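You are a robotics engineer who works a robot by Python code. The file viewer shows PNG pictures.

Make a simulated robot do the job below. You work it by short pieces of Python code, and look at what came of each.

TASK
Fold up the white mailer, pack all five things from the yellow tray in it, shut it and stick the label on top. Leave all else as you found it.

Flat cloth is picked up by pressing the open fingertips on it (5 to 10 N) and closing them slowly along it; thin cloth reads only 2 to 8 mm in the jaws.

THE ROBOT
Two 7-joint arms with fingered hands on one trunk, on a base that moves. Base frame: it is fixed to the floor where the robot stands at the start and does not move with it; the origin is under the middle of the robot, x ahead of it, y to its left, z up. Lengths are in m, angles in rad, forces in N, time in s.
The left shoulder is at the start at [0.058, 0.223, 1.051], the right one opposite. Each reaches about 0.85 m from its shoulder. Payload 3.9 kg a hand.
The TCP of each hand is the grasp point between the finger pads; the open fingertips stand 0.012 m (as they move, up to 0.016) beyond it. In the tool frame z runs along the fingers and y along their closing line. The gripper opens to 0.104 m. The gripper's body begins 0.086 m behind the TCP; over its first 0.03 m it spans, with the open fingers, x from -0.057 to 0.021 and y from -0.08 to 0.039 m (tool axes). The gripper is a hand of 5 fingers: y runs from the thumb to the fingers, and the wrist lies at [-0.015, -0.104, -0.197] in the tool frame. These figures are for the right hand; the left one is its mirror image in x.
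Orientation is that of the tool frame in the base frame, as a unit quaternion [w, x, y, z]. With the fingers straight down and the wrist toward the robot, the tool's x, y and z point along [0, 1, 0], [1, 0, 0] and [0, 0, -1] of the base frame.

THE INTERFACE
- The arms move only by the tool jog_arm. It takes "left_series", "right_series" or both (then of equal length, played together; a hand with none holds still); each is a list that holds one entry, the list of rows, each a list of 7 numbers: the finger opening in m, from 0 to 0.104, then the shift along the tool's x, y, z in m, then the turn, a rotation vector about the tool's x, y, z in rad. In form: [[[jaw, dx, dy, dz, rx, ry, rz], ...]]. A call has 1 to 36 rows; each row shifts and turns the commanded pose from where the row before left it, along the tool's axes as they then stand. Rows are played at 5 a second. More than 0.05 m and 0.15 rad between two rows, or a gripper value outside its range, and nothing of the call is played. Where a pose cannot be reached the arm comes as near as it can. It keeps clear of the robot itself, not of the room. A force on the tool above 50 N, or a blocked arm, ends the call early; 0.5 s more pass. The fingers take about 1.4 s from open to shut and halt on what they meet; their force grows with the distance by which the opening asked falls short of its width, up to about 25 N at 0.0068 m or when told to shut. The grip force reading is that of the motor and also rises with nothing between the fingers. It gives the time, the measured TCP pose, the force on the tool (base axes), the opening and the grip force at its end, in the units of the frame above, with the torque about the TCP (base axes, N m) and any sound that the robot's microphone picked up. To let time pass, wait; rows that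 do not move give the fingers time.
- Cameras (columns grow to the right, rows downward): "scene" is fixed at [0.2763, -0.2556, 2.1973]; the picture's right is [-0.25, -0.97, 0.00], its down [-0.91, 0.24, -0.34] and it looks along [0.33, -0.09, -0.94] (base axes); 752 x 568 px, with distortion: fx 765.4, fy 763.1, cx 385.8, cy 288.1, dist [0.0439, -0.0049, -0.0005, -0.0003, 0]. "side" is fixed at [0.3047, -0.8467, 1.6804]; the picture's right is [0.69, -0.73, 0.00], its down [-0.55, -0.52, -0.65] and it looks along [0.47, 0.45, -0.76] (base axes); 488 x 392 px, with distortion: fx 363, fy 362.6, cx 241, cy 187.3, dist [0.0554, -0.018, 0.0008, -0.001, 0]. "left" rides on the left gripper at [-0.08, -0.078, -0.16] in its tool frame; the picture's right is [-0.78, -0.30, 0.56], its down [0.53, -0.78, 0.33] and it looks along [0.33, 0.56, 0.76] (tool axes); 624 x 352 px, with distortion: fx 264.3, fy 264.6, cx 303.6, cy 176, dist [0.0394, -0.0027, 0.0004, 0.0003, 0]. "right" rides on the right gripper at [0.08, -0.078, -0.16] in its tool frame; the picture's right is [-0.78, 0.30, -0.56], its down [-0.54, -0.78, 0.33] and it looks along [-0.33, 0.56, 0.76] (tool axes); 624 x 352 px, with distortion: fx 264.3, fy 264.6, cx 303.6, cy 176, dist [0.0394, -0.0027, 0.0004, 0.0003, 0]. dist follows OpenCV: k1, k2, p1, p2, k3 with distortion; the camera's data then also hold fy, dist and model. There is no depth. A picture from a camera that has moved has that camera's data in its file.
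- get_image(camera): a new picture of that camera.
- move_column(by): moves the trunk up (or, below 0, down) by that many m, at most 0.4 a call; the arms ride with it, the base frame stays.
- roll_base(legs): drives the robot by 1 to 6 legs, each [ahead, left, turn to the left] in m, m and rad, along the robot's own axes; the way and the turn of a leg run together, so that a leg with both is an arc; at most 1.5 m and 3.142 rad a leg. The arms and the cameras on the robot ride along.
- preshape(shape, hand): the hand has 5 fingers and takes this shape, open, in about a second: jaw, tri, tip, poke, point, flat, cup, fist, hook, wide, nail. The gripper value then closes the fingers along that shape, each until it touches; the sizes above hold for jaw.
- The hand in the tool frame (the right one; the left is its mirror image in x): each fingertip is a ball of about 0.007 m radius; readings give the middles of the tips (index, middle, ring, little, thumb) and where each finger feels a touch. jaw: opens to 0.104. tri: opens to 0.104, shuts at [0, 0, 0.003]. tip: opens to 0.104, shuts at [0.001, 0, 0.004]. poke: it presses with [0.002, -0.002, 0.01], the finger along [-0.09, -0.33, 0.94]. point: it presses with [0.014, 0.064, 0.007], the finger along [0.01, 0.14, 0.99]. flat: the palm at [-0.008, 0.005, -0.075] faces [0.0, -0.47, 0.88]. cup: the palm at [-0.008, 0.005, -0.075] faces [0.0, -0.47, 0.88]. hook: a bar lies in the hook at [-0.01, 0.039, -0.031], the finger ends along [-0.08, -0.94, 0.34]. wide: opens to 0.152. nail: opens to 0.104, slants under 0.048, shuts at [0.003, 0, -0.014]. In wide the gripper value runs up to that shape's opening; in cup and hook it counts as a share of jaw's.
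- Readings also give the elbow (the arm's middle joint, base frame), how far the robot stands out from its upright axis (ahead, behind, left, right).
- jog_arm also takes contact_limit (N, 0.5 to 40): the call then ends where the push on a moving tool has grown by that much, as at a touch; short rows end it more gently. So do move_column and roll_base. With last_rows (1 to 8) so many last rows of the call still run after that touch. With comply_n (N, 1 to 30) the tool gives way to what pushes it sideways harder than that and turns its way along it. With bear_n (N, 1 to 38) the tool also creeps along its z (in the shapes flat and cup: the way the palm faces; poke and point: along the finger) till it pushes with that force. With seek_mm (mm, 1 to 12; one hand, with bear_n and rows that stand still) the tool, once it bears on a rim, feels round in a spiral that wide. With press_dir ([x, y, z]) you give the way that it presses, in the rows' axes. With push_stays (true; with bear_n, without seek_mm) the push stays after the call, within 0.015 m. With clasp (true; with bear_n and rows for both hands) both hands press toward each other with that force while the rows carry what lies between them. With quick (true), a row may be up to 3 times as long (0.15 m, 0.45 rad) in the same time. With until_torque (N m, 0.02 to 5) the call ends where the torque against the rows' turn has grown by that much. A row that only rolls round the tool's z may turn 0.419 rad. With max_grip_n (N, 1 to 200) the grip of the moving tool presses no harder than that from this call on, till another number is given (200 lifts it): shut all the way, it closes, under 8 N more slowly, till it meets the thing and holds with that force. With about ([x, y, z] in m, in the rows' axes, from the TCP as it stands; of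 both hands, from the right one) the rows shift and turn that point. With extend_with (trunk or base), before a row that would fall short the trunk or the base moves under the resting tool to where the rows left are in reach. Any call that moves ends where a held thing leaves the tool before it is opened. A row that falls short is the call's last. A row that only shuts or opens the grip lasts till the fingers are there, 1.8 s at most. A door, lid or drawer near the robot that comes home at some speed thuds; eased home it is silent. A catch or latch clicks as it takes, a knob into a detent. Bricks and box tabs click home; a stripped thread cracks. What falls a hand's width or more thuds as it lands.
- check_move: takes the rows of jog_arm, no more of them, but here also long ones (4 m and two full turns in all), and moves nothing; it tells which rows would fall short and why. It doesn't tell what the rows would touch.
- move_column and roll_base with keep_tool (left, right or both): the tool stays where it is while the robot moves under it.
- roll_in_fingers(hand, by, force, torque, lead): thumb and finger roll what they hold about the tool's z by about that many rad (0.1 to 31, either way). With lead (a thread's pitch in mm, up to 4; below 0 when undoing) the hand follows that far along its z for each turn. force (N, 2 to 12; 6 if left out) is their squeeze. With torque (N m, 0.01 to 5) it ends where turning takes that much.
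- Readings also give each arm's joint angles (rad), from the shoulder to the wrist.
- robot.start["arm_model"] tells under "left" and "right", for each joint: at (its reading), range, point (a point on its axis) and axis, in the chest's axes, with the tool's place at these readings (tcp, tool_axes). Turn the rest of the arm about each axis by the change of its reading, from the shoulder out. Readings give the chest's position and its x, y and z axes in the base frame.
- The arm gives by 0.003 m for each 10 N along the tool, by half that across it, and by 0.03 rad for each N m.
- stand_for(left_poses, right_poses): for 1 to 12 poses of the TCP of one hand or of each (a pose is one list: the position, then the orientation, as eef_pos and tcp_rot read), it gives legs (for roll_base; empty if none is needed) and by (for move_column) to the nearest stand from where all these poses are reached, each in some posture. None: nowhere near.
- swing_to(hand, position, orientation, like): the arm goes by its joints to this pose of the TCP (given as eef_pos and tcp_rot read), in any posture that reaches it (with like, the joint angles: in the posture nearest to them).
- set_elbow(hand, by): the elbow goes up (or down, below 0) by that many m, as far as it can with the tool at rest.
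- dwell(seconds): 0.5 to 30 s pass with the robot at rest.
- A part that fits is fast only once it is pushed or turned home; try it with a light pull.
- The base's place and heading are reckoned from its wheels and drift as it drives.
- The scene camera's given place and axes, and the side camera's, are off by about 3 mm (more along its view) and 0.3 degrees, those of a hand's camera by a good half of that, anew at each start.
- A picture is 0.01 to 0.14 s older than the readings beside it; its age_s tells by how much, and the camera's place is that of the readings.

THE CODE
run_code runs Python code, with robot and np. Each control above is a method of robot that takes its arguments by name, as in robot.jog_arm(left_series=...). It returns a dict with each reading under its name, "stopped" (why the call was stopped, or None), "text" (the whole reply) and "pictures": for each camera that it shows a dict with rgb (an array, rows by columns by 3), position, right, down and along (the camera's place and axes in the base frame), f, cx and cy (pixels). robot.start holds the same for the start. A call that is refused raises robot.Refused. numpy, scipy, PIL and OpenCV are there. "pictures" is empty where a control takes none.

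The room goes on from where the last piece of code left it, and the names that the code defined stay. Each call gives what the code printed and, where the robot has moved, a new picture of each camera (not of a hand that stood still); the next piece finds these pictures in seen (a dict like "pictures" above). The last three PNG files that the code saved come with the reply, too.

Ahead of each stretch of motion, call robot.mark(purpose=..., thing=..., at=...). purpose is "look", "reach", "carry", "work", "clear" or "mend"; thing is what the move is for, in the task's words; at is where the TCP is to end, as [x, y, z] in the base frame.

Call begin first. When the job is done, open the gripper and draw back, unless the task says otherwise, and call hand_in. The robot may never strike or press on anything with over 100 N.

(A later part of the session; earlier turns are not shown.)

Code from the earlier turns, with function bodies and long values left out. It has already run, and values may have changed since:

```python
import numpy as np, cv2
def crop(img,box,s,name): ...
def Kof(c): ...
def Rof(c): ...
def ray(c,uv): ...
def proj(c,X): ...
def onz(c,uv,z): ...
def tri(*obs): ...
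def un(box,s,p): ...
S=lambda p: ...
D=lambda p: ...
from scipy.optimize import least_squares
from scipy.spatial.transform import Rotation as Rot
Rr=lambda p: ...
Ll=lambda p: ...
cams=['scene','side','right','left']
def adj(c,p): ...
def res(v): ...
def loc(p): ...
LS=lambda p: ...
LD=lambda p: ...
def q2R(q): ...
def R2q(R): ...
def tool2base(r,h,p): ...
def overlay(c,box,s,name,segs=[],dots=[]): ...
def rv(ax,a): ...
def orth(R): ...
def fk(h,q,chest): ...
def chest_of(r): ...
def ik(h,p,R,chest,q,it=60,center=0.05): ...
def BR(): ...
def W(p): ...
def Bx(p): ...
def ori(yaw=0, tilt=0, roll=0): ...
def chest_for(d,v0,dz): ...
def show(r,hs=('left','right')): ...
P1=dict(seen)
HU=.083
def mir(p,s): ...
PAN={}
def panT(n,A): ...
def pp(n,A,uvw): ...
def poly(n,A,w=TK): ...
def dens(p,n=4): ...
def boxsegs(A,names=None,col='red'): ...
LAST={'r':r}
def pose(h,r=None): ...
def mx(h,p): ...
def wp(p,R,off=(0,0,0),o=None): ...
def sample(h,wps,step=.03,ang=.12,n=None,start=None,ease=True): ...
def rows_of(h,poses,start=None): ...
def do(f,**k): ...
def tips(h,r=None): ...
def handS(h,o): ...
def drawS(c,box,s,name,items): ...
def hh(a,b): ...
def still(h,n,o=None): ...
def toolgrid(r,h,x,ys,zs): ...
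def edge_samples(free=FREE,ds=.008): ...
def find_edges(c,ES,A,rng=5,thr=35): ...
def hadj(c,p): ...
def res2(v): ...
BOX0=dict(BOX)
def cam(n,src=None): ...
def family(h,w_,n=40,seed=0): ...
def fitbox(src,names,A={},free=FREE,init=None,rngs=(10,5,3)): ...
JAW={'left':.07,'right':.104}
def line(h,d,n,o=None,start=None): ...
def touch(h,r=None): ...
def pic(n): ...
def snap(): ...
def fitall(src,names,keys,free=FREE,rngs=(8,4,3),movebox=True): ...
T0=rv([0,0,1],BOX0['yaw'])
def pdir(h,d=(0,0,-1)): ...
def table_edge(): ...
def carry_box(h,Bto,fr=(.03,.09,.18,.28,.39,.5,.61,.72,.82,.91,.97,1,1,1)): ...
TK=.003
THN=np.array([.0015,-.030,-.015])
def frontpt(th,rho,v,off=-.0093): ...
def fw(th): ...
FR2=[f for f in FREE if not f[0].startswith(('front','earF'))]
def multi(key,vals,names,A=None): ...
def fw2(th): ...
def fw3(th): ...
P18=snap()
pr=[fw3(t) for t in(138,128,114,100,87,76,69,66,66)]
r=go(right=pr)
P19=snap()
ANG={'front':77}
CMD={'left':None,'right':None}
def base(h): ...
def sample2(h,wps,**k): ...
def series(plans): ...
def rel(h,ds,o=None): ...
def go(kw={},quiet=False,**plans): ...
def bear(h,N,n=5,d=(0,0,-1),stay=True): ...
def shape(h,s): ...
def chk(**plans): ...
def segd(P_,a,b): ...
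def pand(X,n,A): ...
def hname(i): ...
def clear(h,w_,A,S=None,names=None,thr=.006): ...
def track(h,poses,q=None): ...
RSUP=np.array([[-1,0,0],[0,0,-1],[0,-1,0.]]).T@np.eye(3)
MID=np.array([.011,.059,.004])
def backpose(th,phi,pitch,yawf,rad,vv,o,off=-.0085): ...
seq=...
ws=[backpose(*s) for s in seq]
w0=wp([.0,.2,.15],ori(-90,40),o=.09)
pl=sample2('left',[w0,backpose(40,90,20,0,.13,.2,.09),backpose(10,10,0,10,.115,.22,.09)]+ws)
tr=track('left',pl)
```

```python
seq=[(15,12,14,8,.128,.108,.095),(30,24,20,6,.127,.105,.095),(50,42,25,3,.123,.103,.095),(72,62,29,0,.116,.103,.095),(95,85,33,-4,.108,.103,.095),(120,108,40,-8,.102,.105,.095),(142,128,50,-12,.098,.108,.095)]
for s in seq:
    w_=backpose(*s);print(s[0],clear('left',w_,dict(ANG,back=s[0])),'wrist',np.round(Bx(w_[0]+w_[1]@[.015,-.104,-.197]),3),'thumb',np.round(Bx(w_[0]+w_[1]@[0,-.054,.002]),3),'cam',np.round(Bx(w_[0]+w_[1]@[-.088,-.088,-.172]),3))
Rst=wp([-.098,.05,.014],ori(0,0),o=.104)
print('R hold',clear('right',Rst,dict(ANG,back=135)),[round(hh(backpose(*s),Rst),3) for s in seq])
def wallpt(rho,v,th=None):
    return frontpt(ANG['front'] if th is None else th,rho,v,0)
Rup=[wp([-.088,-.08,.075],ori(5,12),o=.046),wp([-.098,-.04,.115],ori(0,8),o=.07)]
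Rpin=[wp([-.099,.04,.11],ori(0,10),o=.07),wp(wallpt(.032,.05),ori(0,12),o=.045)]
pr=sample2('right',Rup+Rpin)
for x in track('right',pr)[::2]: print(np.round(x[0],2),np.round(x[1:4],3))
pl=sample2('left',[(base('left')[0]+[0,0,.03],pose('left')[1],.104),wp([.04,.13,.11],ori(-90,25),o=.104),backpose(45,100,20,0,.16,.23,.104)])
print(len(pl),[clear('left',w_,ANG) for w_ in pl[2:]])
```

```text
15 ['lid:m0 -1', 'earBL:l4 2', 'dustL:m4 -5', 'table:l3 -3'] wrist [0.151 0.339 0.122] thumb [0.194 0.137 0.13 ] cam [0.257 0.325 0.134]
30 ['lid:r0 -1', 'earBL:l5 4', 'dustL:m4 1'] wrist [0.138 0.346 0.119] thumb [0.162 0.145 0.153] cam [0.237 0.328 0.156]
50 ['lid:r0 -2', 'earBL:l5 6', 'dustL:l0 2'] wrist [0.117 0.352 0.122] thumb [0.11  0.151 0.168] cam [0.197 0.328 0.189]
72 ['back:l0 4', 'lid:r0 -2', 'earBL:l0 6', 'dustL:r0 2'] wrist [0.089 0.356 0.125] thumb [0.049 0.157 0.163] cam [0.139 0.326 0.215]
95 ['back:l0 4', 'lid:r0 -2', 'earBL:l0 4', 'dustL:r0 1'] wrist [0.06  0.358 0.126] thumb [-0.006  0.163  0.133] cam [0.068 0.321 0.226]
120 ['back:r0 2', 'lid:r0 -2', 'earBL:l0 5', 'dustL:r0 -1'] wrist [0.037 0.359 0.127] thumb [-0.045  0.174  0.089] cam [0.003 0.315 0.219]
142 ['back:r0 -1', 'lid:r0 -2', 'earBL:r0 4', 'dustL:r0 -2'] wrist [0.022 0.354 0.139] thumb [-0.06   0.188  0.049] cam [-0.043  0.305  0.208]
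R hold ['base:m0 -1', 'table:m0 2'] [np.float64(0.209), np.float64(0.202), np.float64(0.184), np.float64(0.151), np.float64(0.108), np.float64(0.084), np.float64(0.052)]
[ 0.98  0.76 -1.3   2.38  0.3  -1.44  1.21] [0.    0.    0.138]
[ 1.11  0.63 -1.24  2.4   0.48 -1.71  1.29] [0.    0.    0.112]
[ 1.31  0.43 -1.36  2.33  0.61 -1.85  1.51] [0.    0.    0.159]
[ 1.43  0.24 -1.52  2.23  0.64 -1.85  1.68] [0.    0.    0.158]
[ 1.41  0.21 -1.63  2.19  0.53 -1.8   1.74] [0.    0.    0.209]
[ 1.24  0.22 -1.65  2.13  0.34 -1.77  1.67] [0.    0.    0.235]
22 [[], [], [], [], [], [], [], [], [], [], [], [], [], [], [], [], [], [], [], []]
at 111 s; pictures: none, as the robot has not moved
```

```python
pl=sample2('left',[(base('left')[0]+[0,0,.035],pose('left')[1],.104),wp([.05,.15,.11],ori(-90,25),o=.104),backpose(45,100,20,0,.16,.24,.104)],step=.04,ang=.14)
pr=sample2('right',Rup,n=len(pl))
print(len(pl),np.round(min(hh(a,b) for a,b in zip(pl,pr)),3))
if chk(left=pl,right=pr):
    robot.mark(purpose='reach',thing='lid of the white mailer',at=list(map(float,backpose(15,5,12,8,.128,.22,.1)[0])))
    r=go(left=pl,right=pr,quiet=True)
    shape('right','jaw');r=shape('left','jaw');show(r)
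    Lpre=wp([.195,.225,.026],rv([0,0,1],np.radians(8))@rv([-1,0,0],np.radians(10))@RSUP,MID,.1)
    pl=sample2('left',[backpose(25,45,15,5,.14,.235,.1),Lpre],ang=.14)
    pr=sample2('right',[wp([-.10,.04,.115],ori(0,10),o=.085),wp([-.097,.05,.08],ori(0,12),o=.06),wp(wallpt(.032,.05),ori(0,12),o=.04)],n=len(pl))
    print(len(pl),[clear('left',w_,ANG) for w_ in pl[-4:]],[clear('right',w_,ANG) for w_ in pr]);chk(left=pl,right=pr)
```

```text
19 0.067
every row is in reach
left miss mm [3.1 1.1 8.8] deg 4.2
right miss mm [ 0.6 -2.7 -4.4] deg 0.3
t 117.0 stopped: stopped in row 19 (left hand): the arm was blocked (forearm on something outside); the commanded pose is now the measured one
left box [0.1501 0.2651 0.1189] F [-0.3 -1.5  0.2] w 0.0979 g 0.0 q [ 1.02  0.56 -0.36  0.41  2.22 -1.56 -0.39]
right box [-0.0974 -0.0427  0.1106] F [-0.4  0.5  0.9] w 0.0704 g 0.1 q [ 1.17  0.48 -1.23  2.37  0.55 -1.89  1.37]
  | left joints allow a turn about the tool's z of: [0.0, -1.396]
  | right joints allow a turn about the tool's z of: [1.222, -4.538]
  | the left forearm leant on something, up to 58 N
  | hardest press of base, trunk or arm so far: 56 N
  | stops so far: 1
  | stopped in row 19 (left hand): the arm was blocked (forearm on something outside); the commanded pose is now the measured one
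t 118.8 stopped: None
left box [0.1494 0.2656 0.1193] F [-0.9  0.3 -1. ] w 0.0936 g 0.0 q [ 1.03  0.56 -0.36  0.39  2.22 -1.57 -0.4 ]
right box [-0.0961 -0.0417  0.1118] F [ 0.5  0.3 -0.3] w 0.1019 g 0.0 q [ 1.17  0.48 -1.23  2.36  0.55 -1.88  1.37]
  | the left forearm leant on something, up to 6 N
  | hardest press of base, trunk or arm so far: 56 N
  | stops so far: 1
17 [['table:l3 5'], [], [], []] [[], [], [], [], [], [], [], [], [], [], [], [], [], [], [], [], []]
every row is in reach
at 119 s; hardest press of base, trunk or arm so far: 56 N; pictures: scene, right, left, side
```

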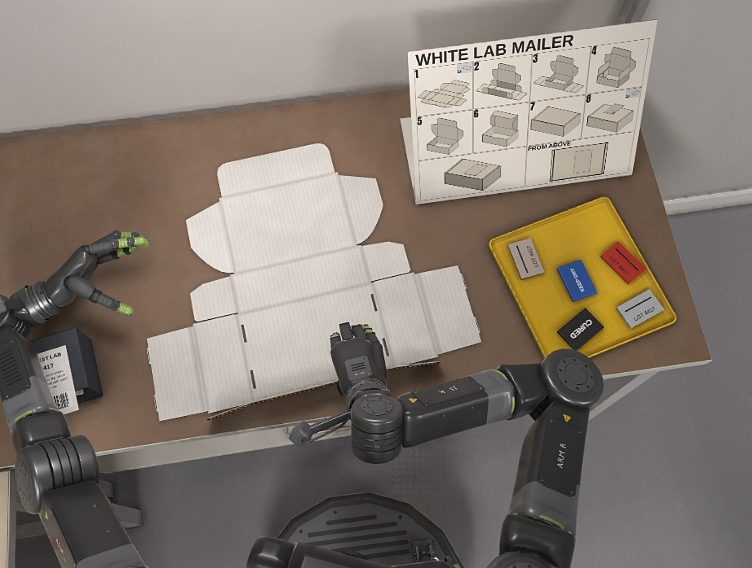

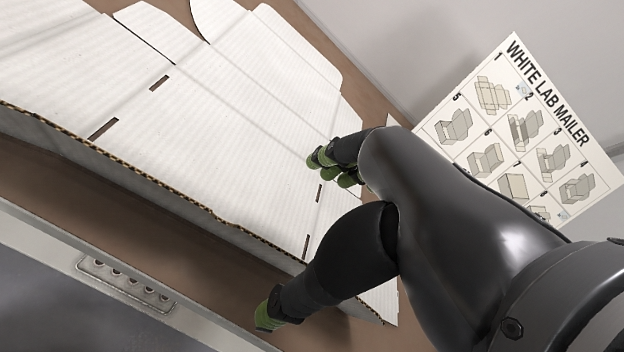

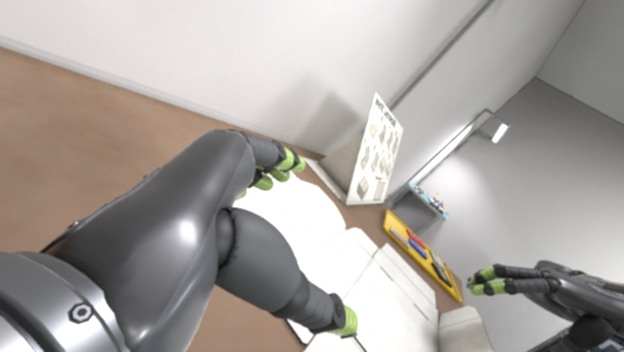

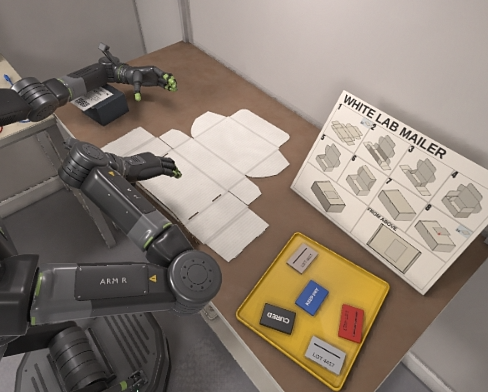

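```python
P20=snap();fitall(P20,['scene','side'],[],free=FR2,rngs=(4,3))
def loc0(p): return (np.asarray(p)-BOX0['c'])@T0
c=cam('scene',P19)
f=lambda p:un((0,310),6,p)
crop(P19['scene']['rgb'],(0,310,160,470),6,'a.png')
t,R,ps,ax=fk('left',LAST['r']['left_joint angles'],chest_of(LAST['r']));print(Bx(ps),Bx(LAST['r']['left_elbow']))
def armS(h,q):
    t,R,ps,ax=fk(h,q,chest_of(LAST['r']));S=[]
    for a in np.linspace(0,1,7): S.append((*(ps[3]+(ps[5]-ps[3])*a),.058 if a<.2 else .05))
    for a in np.linspace(.3,.85,4): S.append((*(ps[1]+(ps[3]-ps[1])*a),.055))
    return np.array(S)
S_=armS('left',LAST['r']['left_joint angles'])
drawS(cam('side',P20),(0,30,200,160),6,'b.png',[(np.zeros(3),np.eye(3),S_)])
drawS(cam('scene',P20),(0,210,200,568),3.5,'c.png',[(np.zeros(3),np.eye(3),S_)])
```

```text
fit [ 0.6777 -0.2397 -0.0073] {} [251, 237] med 0.13 vs start [-0.0307 -0.0368 -0.001 ] 6.6
[[-0.4312  0.1981  0.3096]
 [-0.4224  0.2671  0.3094]
 [-0.3461  0.3095  0.2642]
 [-0.1559  0.4008  0.1724]
 [-0.0691  0.4356  0.1404]
 [ 0.1271  0.4874  0.107 ]
 [ 0.1416  0.4344  0.1088]] [-0.1552  0.4025  0.1743]
at 121 s; hardest press of base, trunk or arm so far: 56 N; pictures: a.png, b.png, c.png
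```

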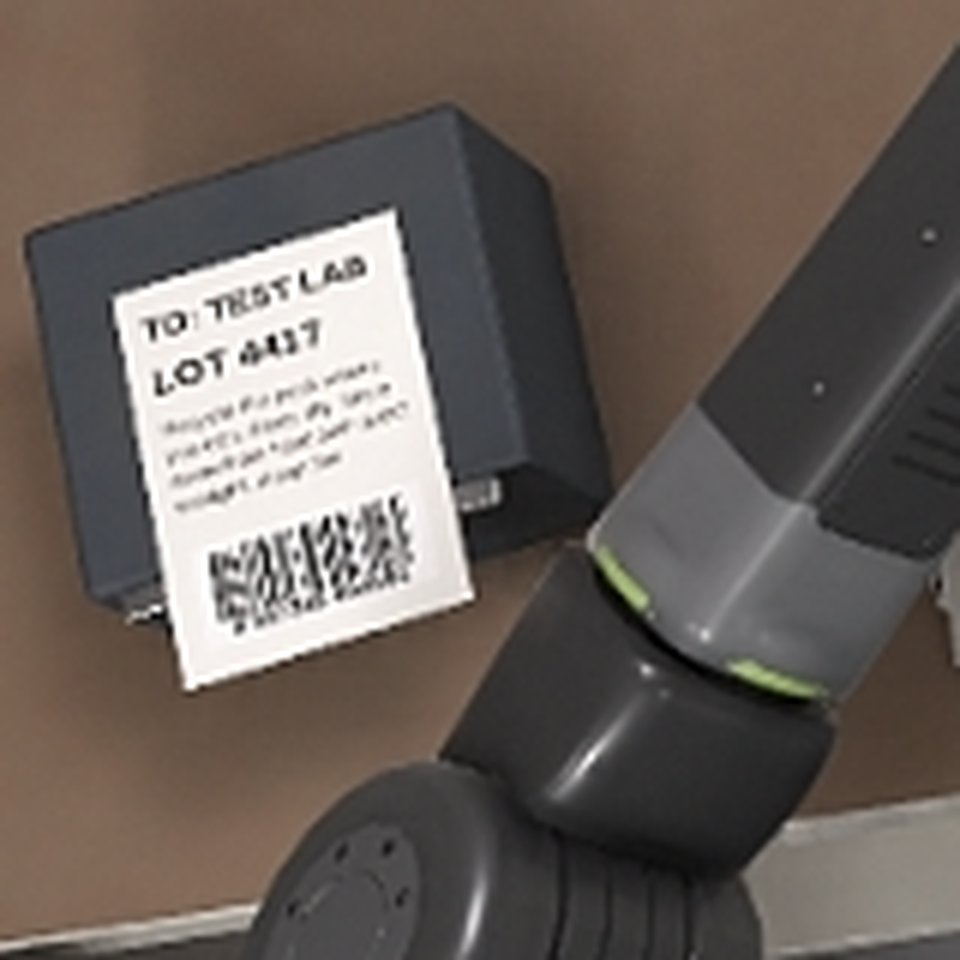

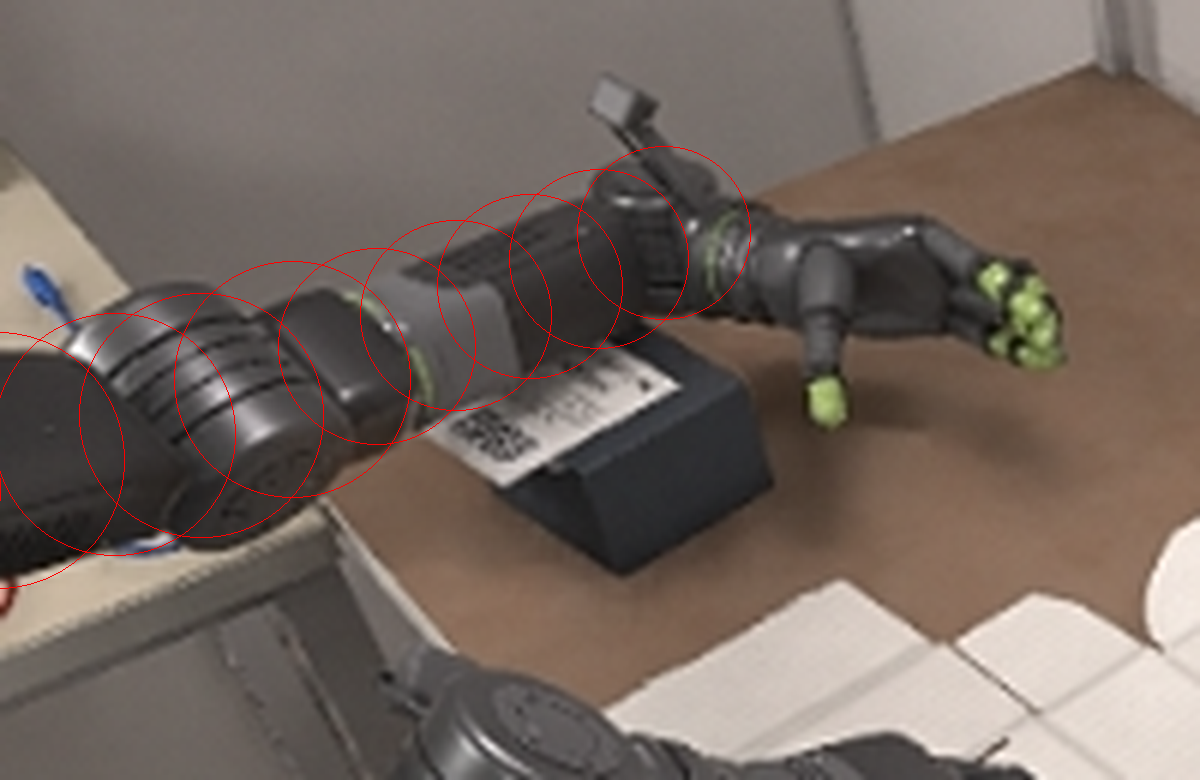

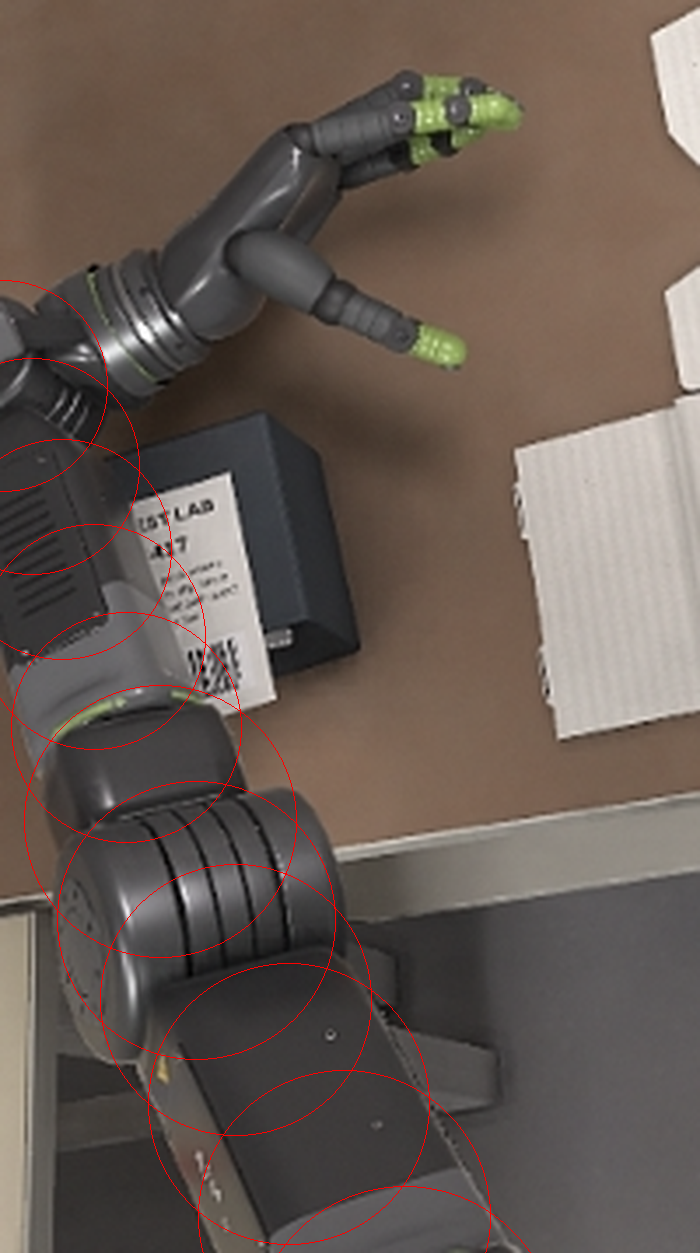

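```python
c=cam('scene',P19)
DISP=np.array([onz(c,un((0,310),6,p),.9565) for p in((452,100),(25,240),(88,592),(522,465))]);LAB=np.array([onz(c,un((0,310),6,p),.9572) for p in((395,208),(113,296),(186,692),(474,597))])
print(Bx(DISP),Bx(LAB))
def prism(X,poly2,z0,z1):
    e=np.min([segd(X[:,:2],a,b) for a,b in zip(poly2,np.roll(poly2,-1,0))],0)
    cr=np.array([(b[0]-a[0])*(X[:,1]-a[1])-(b[1]-a[1])*(X[:,0]-a[0]) for a,b in zip(poly2,np.roll(poly2,-1,0))])
    ins=(cr>0).all(0)|(cr<0).all(0);dz=np.maximum(X[:,2]-z1,z0-X[:,2])
    return np.where(ins,np.where(dz>0,dz,np.maximum(dz,-e)),np.hypot(e,np.maximum(dz,0)))
sc0,sd0=cam('scene',P1),cam('side',P1)
SA=lambda p:un((395,10),5,p);SB=lambda p:un((280,80),5,p)
sgn=[tri((sc0,SA(a)),(sd0,SB(b)))[0] for a,b in(((65,212),(318,50)),((105,972),(52,538)),((1188,822),(718,1075)))]
SIGN=np.array([sgn[1],sgn[2],sgn[2]+sgn[0]-sgn[1],sgn[0]]);print('sign',Bx(SIGN))
TRAY=np.array([onz(sc0,un((480,185),6,p),.895) for p in((45,335),(765,55),(1195,820),(435,1130))]);print('tray',Bx(TRAY))
TAB=BOX0['c']+np.array([[-.183,.6,0],[-.160,-.72,0],[.5,-.72,0],[.5,.6,0]])@T0.T
def quad(X,Q):
    e1=Q[1]-Q[0];e2=Q[3]-Q[0];n=np.cross(e1,e2);n/=np.linalg.norm(n);a=e1/np.linalg.norm(e1);b=np.cross(n,a)
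    Y=(X-Q[0])@np.array([a,b,n]).T;return prism(Y,((Q-Q[0])@np.array([a,b]).T),-.004,.004)
def envd(X):
    return {'disp':prism(X,DISP[:,:2],.8,.957),'label':prism(X,LAB[:,:2],.95,.958),'sign':quad(X,SIGN),'tray':prism(X,TRAY[:,:2],.8,.896),'table':prism(X,TAB[:,:2],.84,.88)}
def armS(h,q):
    t,R,ps,ax=fk(h,q,chest_of(LAST['r']));S=[]
    for a in np.linspace(0,1,9): S.append((*(ps[3]+(ps[5]-ps[3])*a),.06 if a<.1 else .047))
    for a in np.linspace(.3,.85,4): S.append((*(ps[1]+(ps[3]-ps[1])*a),.052))
    return np.array(S)
def audit(h,poses,A=None,q=None,other=None,thr=.012,skip=()):
    tr=track(h,poses,q);worst={}
    for k,(w_,x) in enumerate(zip(poses,tr)):
        Sa=armS(h,x[0]);Sh=handS(h,w_[2]);Xh=w_[0]+Sh[:,:3]@w_[1].T
        X=np.vstack([Sa[:,:3],Xh]);rad=np.r_[Sa[:,3],Sh[:,3]];D=envd(X)
        A_=A[k] if isinstance(A,list) else A
        if A_ is not None:
            for n in PAN: D[n]=pand(Bx(X),n,A_)
        if other is not None:
            o_=other[k] if isinstance(other,list) else other
            D['other']=(np.linalg.norm(X[:,None]-o_[None,:,:3],axis=2)-o_[None,:,3]).min(1)
        for n,d in D.items():
            if n in skip: continue
            d=d-rad;i=d.argmin()
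            if d[i]<thr and (n not in worst or d[i]<worst[n][0]): worst[n]=(d[i],k,'arm%d'%i if i<len(Sa) else hname(i-len(Sa)))
    print(h,'ik err %.3f margin %.2f'%(max(x[1] for x in tr),min(x[3] for x in tr)),'elbow z %.2f..%.2f'%(min(Bx(x[4][3])[2] for x in tr),max(Bx(x[4][3])[2] for x in tr)),{n:'%.0fmm row%d %s'%(d*1e3,k,s) for n,(d,k,s) in worst.items()})
    return tr
def body(h,w_=None,q=None):
    w_=w_ or (*pose(h),JAW[h]);q=track(h,[w_],q)[0][0];Sh=handS(h,w_[2])
    return np.vstack([armS(h,q),np.c_[w_[0]+Sh[:,:3]@w_[1].T,Sh[:,3]]])
Lpre=wp([.197,.225,.026],rv([0,0,1],np.radians(10))@rv([-1,0,0],np.radians(6))@RSUP,MID,.1)
p,R=pose('left')
pl=sample2('left',[(p+BR()@[.005,-.01,.03],rv([0,1,0],np.radians(18))@R,.104),backpose(30,35,8,8,.14,.225,.1),Lpre],ang=.14)
tr=audit('left',pl,ANG,thr=.03);q1=tr[-1][0]
seq=[(15,8,8,10,.130,.108,.095),(30,16,14,8,.130,.106,.095),(50,30,18,6,.128,.104,.095),(72,48,22,4,.122,.104,.095),(95,68,26,0,.114,.104,.095),(120,90,34,-6,.106,.105,.095),(142,112,44,-10,.100,.108,.095)]
ws=[backpose(*s) for s in seq]
for s,w_ in zip(seq,ws):
    print(s[0],'wrist',np.round(Bx(w_[0]+w_[1]@[.015,-.104,-.197]),3),end=' ');q1=audit('left',[w_],dict(ANG,back=s[0]),q=q1,thr=.025,skip=('outL','inL','stripL','base'))[0][0]
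```

```text
[[ 0.0986  0.3817  0.0766]
 [ 0.0864  0.4983  0.0766]
 [-0.0168  0.4898  0.0766]
 [-0.0105  0.3749  0.0766]] [[ 0.0706  0.4     0.0773]
 [ 0.0641  0.4764  0.0773]
 [-0.0506  0.4669  0.0773]
 [-0.0439  0.391   0.0773]]
sign [[ 0.2158 -0.2448  0.0031]
 [ 0.1742 -0.6638  0.006 ]
 [ 0.3215 -0.6784  0.2683]
 [ 0.363  -0.2594  0.2655]]
tray [[ 0.105  -0.3516  0.0151]
 [ 0.1419 -0.5988  0.0151]
 [-0.1284 -0.635   0.0151]
 [-0.1636 -0.388   0.0151]]
left ik err 0.000 margin 0.40 elbow z 0.12..0.18 {'disp': '-4mm row0 arm7', 'label': '2mm row0 arm6', 'table': '15mm row16 l3'}
15 wrist [0.151 0.325 0.149] left ik err 0.000 margin 0.68 elbow z 0.14..0.14 {'table': '5mm row0 l3', 'back': '10mm row0 l1', 'lid': '-3mm row0 r0', 'earBL': '2mm row0 l4', 'dustL': '-11mm row0 i4'}
30 wrist [0.136 0.337 0.15 ] left ik err 0.000 margin 0.68 elbow z 0.12..0.12 {'disp': '20mm row0 arm4', 'label': '25mm row0 arm3', 'back': '9mm row0 l1', 'lid': '-4mm row0 r0', 'earBL': '4mm row0 l4', 'dustL': '-7mm row0 m4'}
50 wrist [0.102 0.342 0.156] left ik err 0.000 margin 0.72 elbow z 0.10..0.10 {'disp': '14mm row0 arm5', 'label': '13mm row0 arm4', 'back': '7mm row0 l1', 'lid': '-6mm row0 r0', 'earBL': '4mm row0 l4', 'dustL': '-7mm row0 l0'}
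72 wrist [0.061 0.349 0.147] left ik err 0.000 margin 0.75 elbow z 0.07..0.07 {'disp': '7mm row0 arm6', 'label': '3mm row0 arm5', 'back': '2mm row0 l0', 'lid': '-7mm row0 r0', 'earBL': '-1mm row0 l4', 'dustL': '-8mm row0 l0'}
95 wrist [0.03  0.354 0.132] left ik err 0.000 margin 0.71 elbow z 0.05..0.05 {'disp': '1mm row0 arm7', 'label': '-3mm row0 arm6', 'back': '-5mm row0 l0', 'lid': '-7mm row0 r0', 'earBL': '-4mm row0 l4', 'dustL': '-8mm row0 l0'}
120 wrist [0.018 0.359 0.12 ] left ik err 0.000 margin 0.60 elbow z 0.05..0.05 {'disp': '-10mm row0 arm7', 'label': '-13mm row0 arm6', 'back': '-6mm row0 l0', 'lid': '-7mm row0 r0', 'earBL': '-7mm row0 l0', 'dustL': '-4mm row0 r0'}
142 wrist [0.018 0.36  0.117] left ik err 0.000 margin 0.53 elbow z 0.05..0.05 {'disp': '-13mm row0 arm7', 'label': '-15mm row0 arm6', 'back': '-2mm row0 l0', 'lid': '-7mm row0 r0', 'earFL': '15mm row0 thumb0', 'earBL': '-4mm row0 l0', 'dustL': '-6mm row0 r0'}
at 121 s; hardest press of base, trunk or arm so far: 56 N; pictures: none, as the robot has not moved
```

```python
def sphB(h,w_,S=None):
    S=handS(h,w_[2]) if S is None else S;return Bx(w_[0]+S[:,:3]@w_[1].T),S[:,3]
def signed(X,n,A):
    R,t=panT(n,A);return ((X-t)@R)[:,2]-TK/2
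ths=[15,32,52,74,97,120,142]
R0s=[Rot.from_matrix(BR().T@backpose(*s)[1]) for s in[(15,8,8,10,.13,.108,.1),(32,20,16,5,.13,.106,.1),(52,40,22,-3,.128,.104,.1),(74,62,28,-12,.122,.104,.1),(97,88,34,-22,.114,.104,.1),(120,115,42,-32,.106,.105,.1),(142,140,50,-40,.1,.108,.1)]]
FING=np.arange(6,30)
def mk(v):
    out=[]
    for k,th in enumerate(ths):
        a=v[5*k:5*k+5];t=np.radians(th);off=-.0085
        p=np.array([HU+a[3]*np.cos(t)-off*np.sin(t),a[4],.0015+a[3]*np.sin(t)+off*np.cos(t)])
        out.append(wp(p,(Rot.from_rotvec(a[:3])*R0s[k]).as_matrix(),MID,.104))
    return out
S104=handS('left',.104);S104[[6,12,18,24],3]=.007
def cost(v):
    ws=mk(v);r=[]
    for k,(th,w_) in enumerate(zip(ths,ws)):
        A=dict(ANG,back=th);X,rad=sphB('left',w_,S104);mg=np.full(len(X),.006);mg[[6,7,12,13,18,19,24,25]]=-.001
        for n in('back','lid','earBL','dustL','earFL'):
            d=pand(X,n,A)
            if n in('back','lid'): d=np.where(np.isin(np.arange(len(X)),FING)&(signed(X,n,A)>0)&(d<.012),-d,d)
            r+=list(np.minimum(d-rad-(mg if n!='dustL' else np.minimum(mg,0)),0)*400)
        r+=list(np.minimum(X[:,2]-rad-.006,0)*400)
        wr=X[43];el=np.array([-.2,.42,.14]);F=wr+np.linspace(0,.7,6)[:,None]*(el-wr)
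        r+=list(np.minimum(prism(W(F),DISP[:,:2],.8,.957)-.047-.035,0)*300)
        r.append(max(np.linalg.norm(wr-[-.422,.267,.31])-.60,0)*300)
        a=v[5*k:5*k+5];r+=[(a[3]-[.128,.128,.125,.12,.112,.105,.098][k])*60,(a[4]-.104)*200]+list(a[:3]*.5)
    for a,b in zip(ws[:-1],ws[1:]): r+=list(Rot.from_matrix(a[1].T@b[1]).as_rotvec()*2.5)
    return np.array(r)
v0=np.concatenate([[0,0,0,rd,.104] for rd in(.128,.128,.125,.12,.112,.105,.098)])
s=least_squares(cost,v0,x_scale=np.tile([.1,.1,.1,.005,.005],7),max_nfev=25);vb=s.x;print(s.cost,vb.reshape(7,5))
wsB=mk(vb);q1=np.array([.99,.5,-.6,.8,1.7,-1.4,1.6])
for th,w_ in zip(ths,wsB):
    X,_=sphB('left',w_);print(th,'wrist',np.round(X[43],3),'thumb',np.round(X[0],3),'y',np.round(BR().T@w_[1][:,1],2),end=' ');x=audit('left',[w_],dict(ANG,back=th),q=q1,thr=.02,skip=('outL','inL','stripL','base'))[0];q1=x[0]
```

```text
18.35597966938869 [[ 0.1035 -0.1466 -0.1592  0.1236  0.1043]
 [ 0.1034 -0.0204 -0.1317  0.1153  0.1137]
 [ 0.0642 -0.0412 -0.1089  0.125   0.1046]
 [ 0.1185 -0.0365 -0.0401  0.12    0.104 ]
 [ 0.0763  0.0283  0.0166  0.112   0.104 ]
 [-0.0367  0.1324  0.0068  0.105   0.104 ]
 [-0.1336  0.2697 -0.1023  0.0974  0.1041]]
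15 wrist [0.159 0.317 0.166] thumb [0.181 0.115 0.141] y [ 0.29 -0.07 -0.96] left ik err 0.000 margin 0.69 elbow z 0.16..0.16 {'table': '6mm row0 l3', 'back': '9mm row0 l0', 'lid': '-1mm row0 i0', 'earBL': '7mm row0 l4', 'dustL': '-5mm row0 m4'}
32 wrist [0.156 0.346 0.166] thumb [0.156 0.142 0.167] y [ 0.34 -0.23 -0.91] left ik err 0.000 margin 0.57 elbow z 0.16..0.16 {'back': '6mm row0 l0', 'lid': '-2mm row0 r0', 'earBL': '4mm row0 l0', 'dustL': '-5mm row0 i4'}
52 wrist [0.149 0.351 0.173] thumb [0.108 0.151 0.187] y [ 0.57 -0.39 -0.72] left ik err 0.000 margin 0.51 elbow z 0.15..0.15 {'back': '13mm row0 l0', 'lid': '-2mm row0 r0', 'earBL': '15mm row0 l0', 'dustL': '-1mm row0 r0'}
74 wrist [0.11  0.344 0.209] thumb [0.043 0.153 0.186] y [ 0.73 -0.43 -0.53] left ik err 0.000 margin 0.53 elbow z 0.13..0.13 {'back': '13mm row0 l0', 'lid': '-2mm row0 r0', 'earBL': '15mm row0 l0', 'dustL': '-2mm row0 r0'}
97 wrist [0.057 0.336 0.226] thumb [-0.017  0.158  0.16 ] y [ 0.82 -0.48 -0.3 ] left ik err 0.000 margin 0.61 elbow z 0.12..0.12 {'back': '12mm row0 l0', 'lid': '-2mm row0 r0', 'earBL': '12mm row0 l0', 'dustL': '-2mm row0 r0'}
120 wrist [0.009 0.33  0.22 ] thumb [-0.061  0.166  0.118] y [ 0.82 -0.56 -0.1 ] left ik err 0.000 margin 0.71 elbow z 0.11..0.11 {'back': '7mm row0 r0', 'lid': '-1mm row0 r0', 'earBL': '9mm row0 l0', 'dustL': '-1mm row0 r0'}
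142 wrist [-0.021  0.326  0.197] thumb [-0.082  0.177  0.072] y [ 0.76 -0.65  0.05] left ik err 0.000 margin 0.70 elbow z 0.11..0.11 {'back': '0mm row0 r0', 'lid': '-2mm row0 r0', 'earFL': '6mm row0 thumb0', 'earBL': '5mm row0 r0', 'dustL': '-2mm row0 r0'}
at 121 s; hardest press of base, trunk or arm so far: 56 N; pictures: none, as the robot has not moved
```

```python
vb[8:10]=[.124,.104];wsB=mk(vb)
RINS=rv([0,-1,0],np.radians(5))@rv([0,0,1],np.radians(6))@rv([-1,0,0],np.radians(8))@RSUP
Lpre=wp([.195,.215,.024],RINS,MID,.104);Lins=wp([.203,.104,.022],RINS,MID,.104)
p,R=pose('left')
pl=sample2('left',[(p+BR()@[.005,-.01,.035],rv([0,1,0],np.radians(18))@R,.104),backpose(30,35,6,6,.14,.22,.104),Lpre],ang=.14)
pr=sample2('right',[wp([-.10,.04,.115],ori(0,10),o=.085),wp([-.097,.05,.08],ori(0,12),o=.06),wp(wallpt(.032,.05),ori(0,12),o=.03)],n=len(pl))
audit('left',pl[2:],ANG,thr=.03);audit('right',pr,ANG,other=body('left'))
if chk(left=pl,right=pr):
    robot.mark(purpose='reach',thing='front wall of the white mailer',at=list(map(float,pr[-1][0])))
    r=go(left=pl,right=pr)
    if not r['stopped']:
        r=do('jog_arm',right_series=[still('right',1,0.)],max_grip_n=15);JAW['right']=0.;show(r);print(touch('right'),r['left_elbow'])
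```

```text
left ik err 0.000 margin 0.43 elbow z 0.12..0.18 {'disp': '21mm row5 arm5', 'label': '15mm row6 arm4', 'table': '7mm row13 l3'}
right ik err 0.000 margin 0.16 elbow z 0.18..0.30 {'front': '12mm row15 thumb0'}
every row is in reach
left miss mm [-0.1 -1.7  0.3] deg 0.5
right miss mm [-0.9 -2.3  1.6] deg 0.4
t 128.0 stopped: None
left box [0.1995 0.2265 0.0828] F [ 0.1 -0.3  0.4] w 0.0957 g 0.1 q [ 1.14  0.58 -0.77  0.52  2.01 -1.44  1.43]
right box [-0.091   0.0477  0.0343] F [ 0.8 -0.1  0.5] w 0.0303 g 0.0 q [ 1.34  0.21 -1.74  2.15  0.4  -1.74  1.78]
  | left joints allow a turn about the tool's z of: [1.92, 0.0]
  | right joints allow a turn about the tool's z of: [1.222, -1.396]
  | the left forearm leant on something, up to 6 N
  | hardest press of base, trunk or arm so far: 56 N
  | stops so far: 1
t 130.1 stopped: None
left box [0.1996 0.2267 0.0827] F [-0.5  0.5  0. ] w 0.0957 g 0.1 q [ 1.14  0.58 -0.77  0.52  2.01 -1.44  1.43]
right box [-0.0912  0.0481  0.034 ] F [ 0.7  0.  -0.2] w 0.0 g 14.8 q [ 1.34  0.21 -1.74  2.15  0.4  -1.74  1.78]
  | left_mean force: [-0.03, 0.17, 0.08]
  | right_mean force: [0.28, -0.05, 0.39]
  | right_touch: [[0.006, -0.0001, 0.0047], [-0.0108, -0.0005, 0.0042], [-0.0272, -0.0008, 0.0013], [-0.0433, -0.0029, -0.0111], [-0.0001, -0.0036, 0.0022]]
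  | right joints allow a turn about the tool's z of: [1.222, -1.396]
  | hardest press of base, trunk or arm so far: 56 N
  | stops so far: 1
[(0, array([-0.0903,  0.0541,  0.0294])), (1, array([-0.0907,  0.0373,  0.0298])), (2, array([-0.0915,  0.0209,  0.0326])), (3, array([-0.0961,  0.0048,  0.0443])), (4, array([-0.0942,  0.048 ,  0.0311]))] [0.5364, 0.1632, 1.0754]
at 130 s; hardest press of base, trunk or arm so far: 56 N; pictures: scene, right, left, side
```

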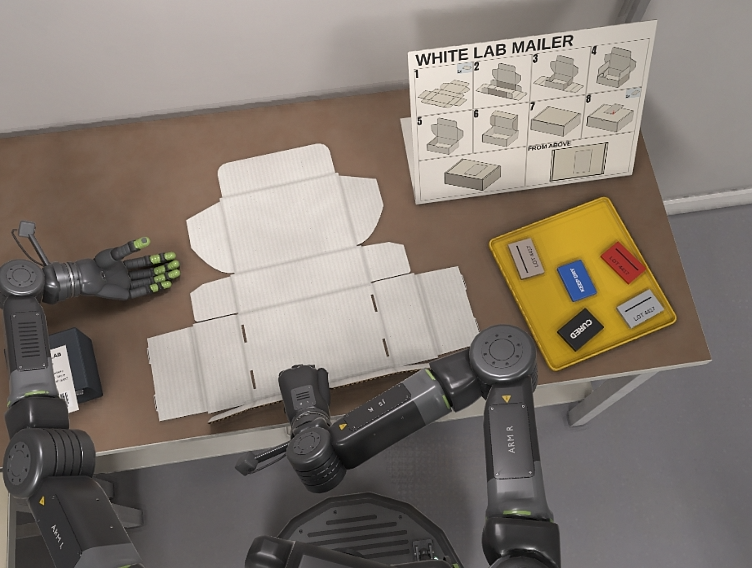

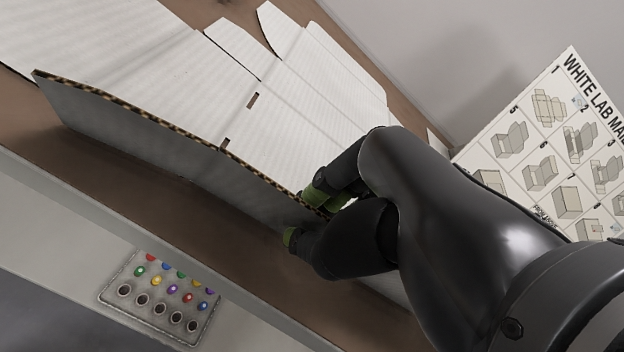

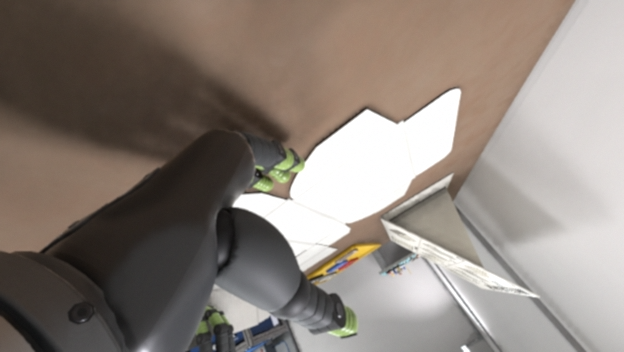

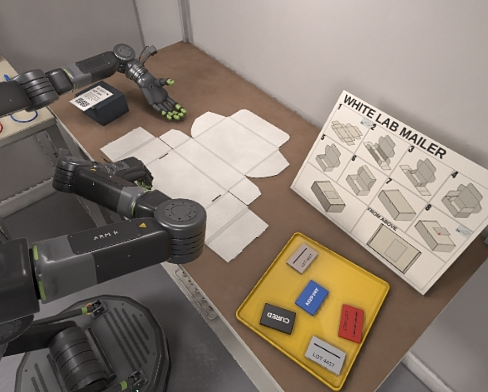

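```python
Rpinch=pose('right')
def lifted(p0R0,dz,roll,pitch=0,du=0,o=0.):
    p,R=p0R0;Q=BR()@rv([1,0,0],np.radians(roll))@rv([0,-1,0],np.radians(pitch))@BR().T
    return (p+BR()@[du,0,dz],Q@R,o)
pr=sample2('right',[lifted(Rpinch,.035,4),lifted(Rpinch,.075,12)],step=.012,n=9)
if chk(right=pr):
    robot.mark(purpose='work',thing='white mailer',at=list(map(float,pr[-1][0])))
    r=go(right=pr+[pr[-1]])
P21=snap()
crop(P21['left']['rgb'],(200,60,500,300),4,'a.png')
```

```text
every row is in reach
right miss mm [-0.7 -0.  -0.4] deg 0.5
t 134.6 stopped: None
left box [0.1996 0.2266 0.0827] F [-0.   0.8  0.9] w 0.0957 g 0.1 q [ 1.14  0.58 -0.77  0.52  2.01 -1.44  1.43]
right box [-0.0919  0.0481  0.1086] F [-0.6 -0.1 -0.6] w 0.0 g 15.1 q [ 1.4   0.33 -1.54  2.28  0.53 -1.68  1.81]
  | right_touch: [[0.005, 0.0008, 0.0049], [-0.0108, -0.0012, 0.003], [-0.0275, -0.0028, 0.0001], -, [0.0, -0.003, 0.0033]]
  | right joints allow a turn about the tool's z of: [1.222, -1.396]
  | hardest press of base, trunk or arm so far: 56 N
  | stops so far: 1
at 135 s; hardest press of base, trunk or arm so far: 56 N; pictures: scene, right, side, a.png
```

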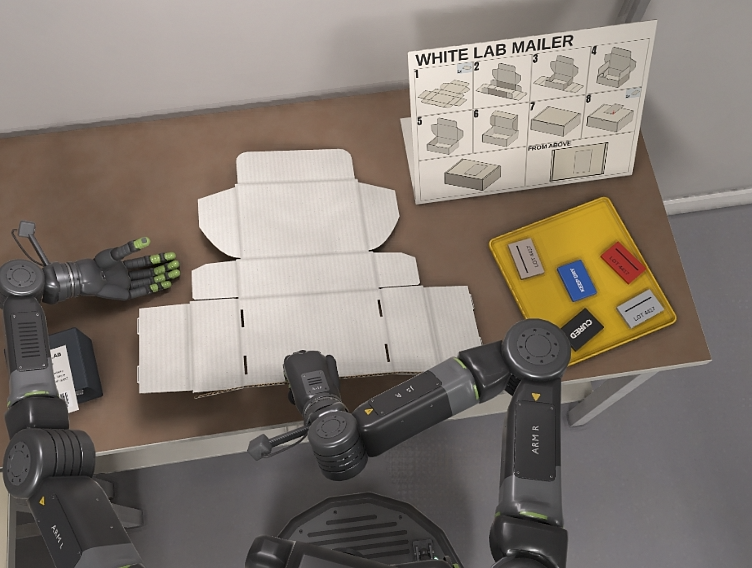

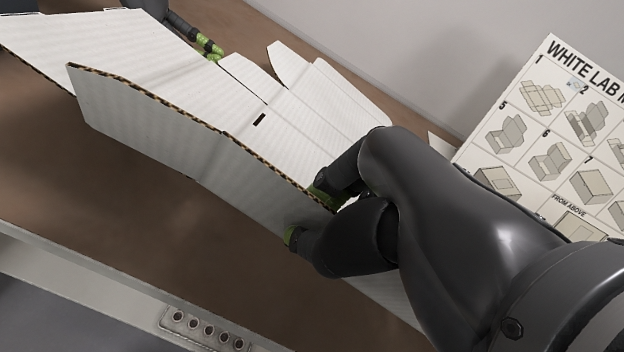

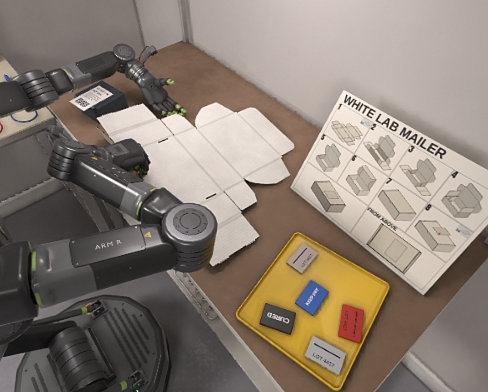

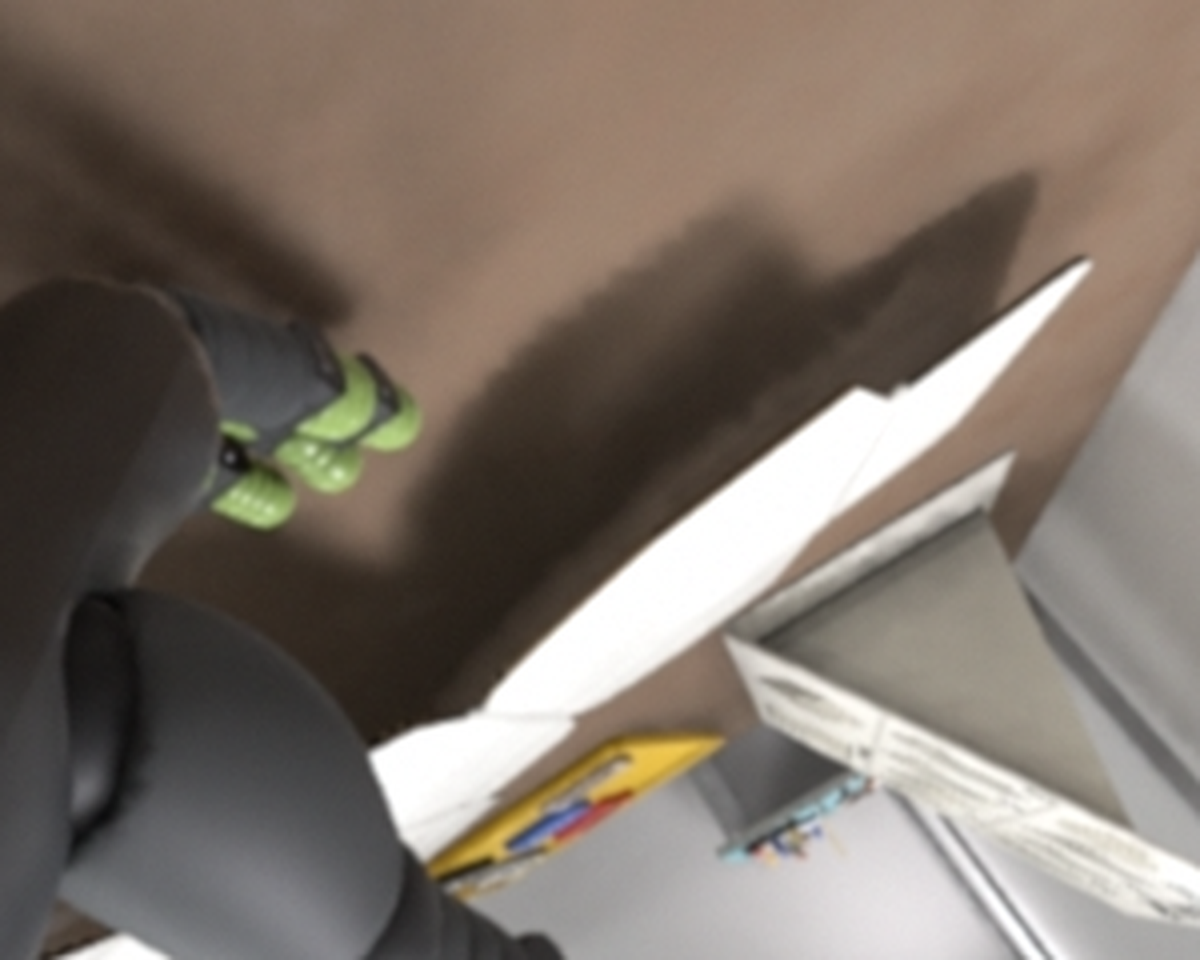

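```python
cs={n:cam(n,P21) for n in cams}
LA=lambda p:un((200,60),4,p)
for k,a,b in(('dust far corner',(198.5,198),(857,386)),('dust near corner',(200,227),(650,545)),('ear chamfer',(192.5,269.5),(372,750)),('lid corner',(235,184),(897,385))):
    X,e=tri((cs['scene'],a),(cs['left'],LA(b)));print(k,Bx(X),e)
X,e=tri((cs['scene'],(237,258)),(cs['left'],LA((560,712))));print('notch',Bx(X),e)
print(tips('left'))
```

```text
dust far corner [0.2996 0.1455 0.0542] [0.00022863822788758898, 0.0002286382278874988]
dust near corner [0.2387 0.1517 0.0601] [0.0005825002023352098, 0.0005825002023356034]
ear chamfer [0.1585 0.1753 0.0699] [0.002834587796465602, 0.002834587796465861]
lid corner [0.3199 0.0771 0.0387] [0.00046608691547329965, 0.0004660869154735464]
notch [0.1741 0.0951 0.0639] [0.012449458353379187, 0.012449458353379145]
[[0.212  0.2162 0.0258]
 [0.1956 0.2125 0.0225]
 [0.1779 0.2147 0.0223]
 [0.162  0.2332 0.0211]
 [0.193  0.2339 0.1418]]
at 135 s; hardest press of base, trunk or arm so far: 56 N; pictures: none, as the robot has not moved
```

```python
M=np.array([[.2883,.1835,TK],[.2295,.1835,TK],[.1418,.1995,TK],[.319,.115,TK],[-.083,.048,TK]]);O=np.array([[.2996,.1455,.0542],[.2387,.1517,.0601],[.1585,.1753,.0699],[.3199,.0771,.0387],[-.083,.0545,.078]])
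Rk,_=Rot.align_vectors(O-O.mean(0),M-M.mean(0));Rk=Rk.as_matrix();tk=O.mean(0)-Rk@M.mean(0);print(np.degrees(Rot.from_matrix(Rk).as_euler('xyz')),M@Rk.T+tk-O)
def clear_t(h,w_):
    X,rad=sphB(h,w_);Sa=armS(h,track(h,[w_])[0][0]);X=np.vstack([X,Bx(Sa[:,:3])]);rad=np.r_[rad,Sa[:,3]];Y=(X-tk)@Rk;o=[]
    for n in PAN:
        d=pand(Y,n,ANG)-rad;i=d.argmin()
        if d[i]<.012:o.append('%s:%s %.0f'%(n,hname(i) if i<46 else 'arm',d[i]*1e3))
    return o
for u_,v_ in((.21,.16),(.215,.12),(.218,.085),(.225,.085)):
    w_=wp([u_,v_,.021],RINS,MID,.104);print(u_,v_,clear_t('left',w_),track('left',[w_])[0][0][3])
```

```text
[ 7.9649  6.7574 -6.3548] [[-0.0004  0.0003 -0.0017]
 [ 0.0025  0.0005 -0.0007]
 [-0.0018  0.0023  0.002 ]
 [ 0.001  -0.002   0.0008]
 [-0.0013 -0.0011 -0.0004]]
0.21 0.16 [] 0.4580053738733728
0.215 0.12 [] 0.477234188141323
0.218 0.085 ['earBL:palm 4'] 0.47878242433638735
0.225 0.085 ['earBL:palm 10', 'dustL:i5 10'] 0.320842977947431
at 135 s; hardest press of base, trunk or arm so far: 56 N; pictures: none, as the robot has not moved
```

```python
pl=sample2('left',[wp([.21,.16,.022],RINS,MID,.104),wp([.216,.097,.021],RINS,MID,.104)],step=.025)
robot.mark(purpose='reach',thing='lid of the white mailer',at=list(map(float,pl[-1][0])))
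r=go(left=pl,quiet=True)
pr=sample2('right',[lifted(Rpinch,.035,4),lifted(Rpinch,.001,0)],step=.012,n=9)
robot.mark(purpose='carry',thing='white mailer',at=list(map(float,pr[-1][0])))
r=go(right=pr);print(touch('left'))
```

```text
left miss mm [-1.1 -1.6  0.8] deg 0.5
right miss mm [0.5 0.6 0. ] deg 0.3
t 138.9 stopped: None
left box [0.2195 0.1092 0.0802] F [-0.   0.5 -0.5] w 0.0948 g 0.0 q [ 1.18  0.38 -0.86  0.48  2.   -1.28  1.5 ]
right box [-0.0907  0.0487  0.035 ] F [0.5 0.5 0.9] w 0.0 g 14.7 q [ 1.34  0.21 -1.74  2.15  0.39 -1.75  1.78]
  | left_touch: [[-0.0092, 0.0378, -0.0414], -, -, -, -]
  | right_touch: [[0.0047, 0.0017, 0.0046], [-0.0103, -0.0012, 0.0035], [-0.0265, -0.0029, 0.0008], -, [-0.0006, -0.0032, 0.0025]]
  | right joints allow a turn about the tool's z of: [1.222, -1.396]
  | hardest press of base, trunk or arm so far: 56 N
  | stops so far: 1
[(0, array([0.2288, 0.1455, 0.0375]))]
at 139 s; hardest press of base, trunk or arm so far: 56 N; pictures: scene, right, left, side
```

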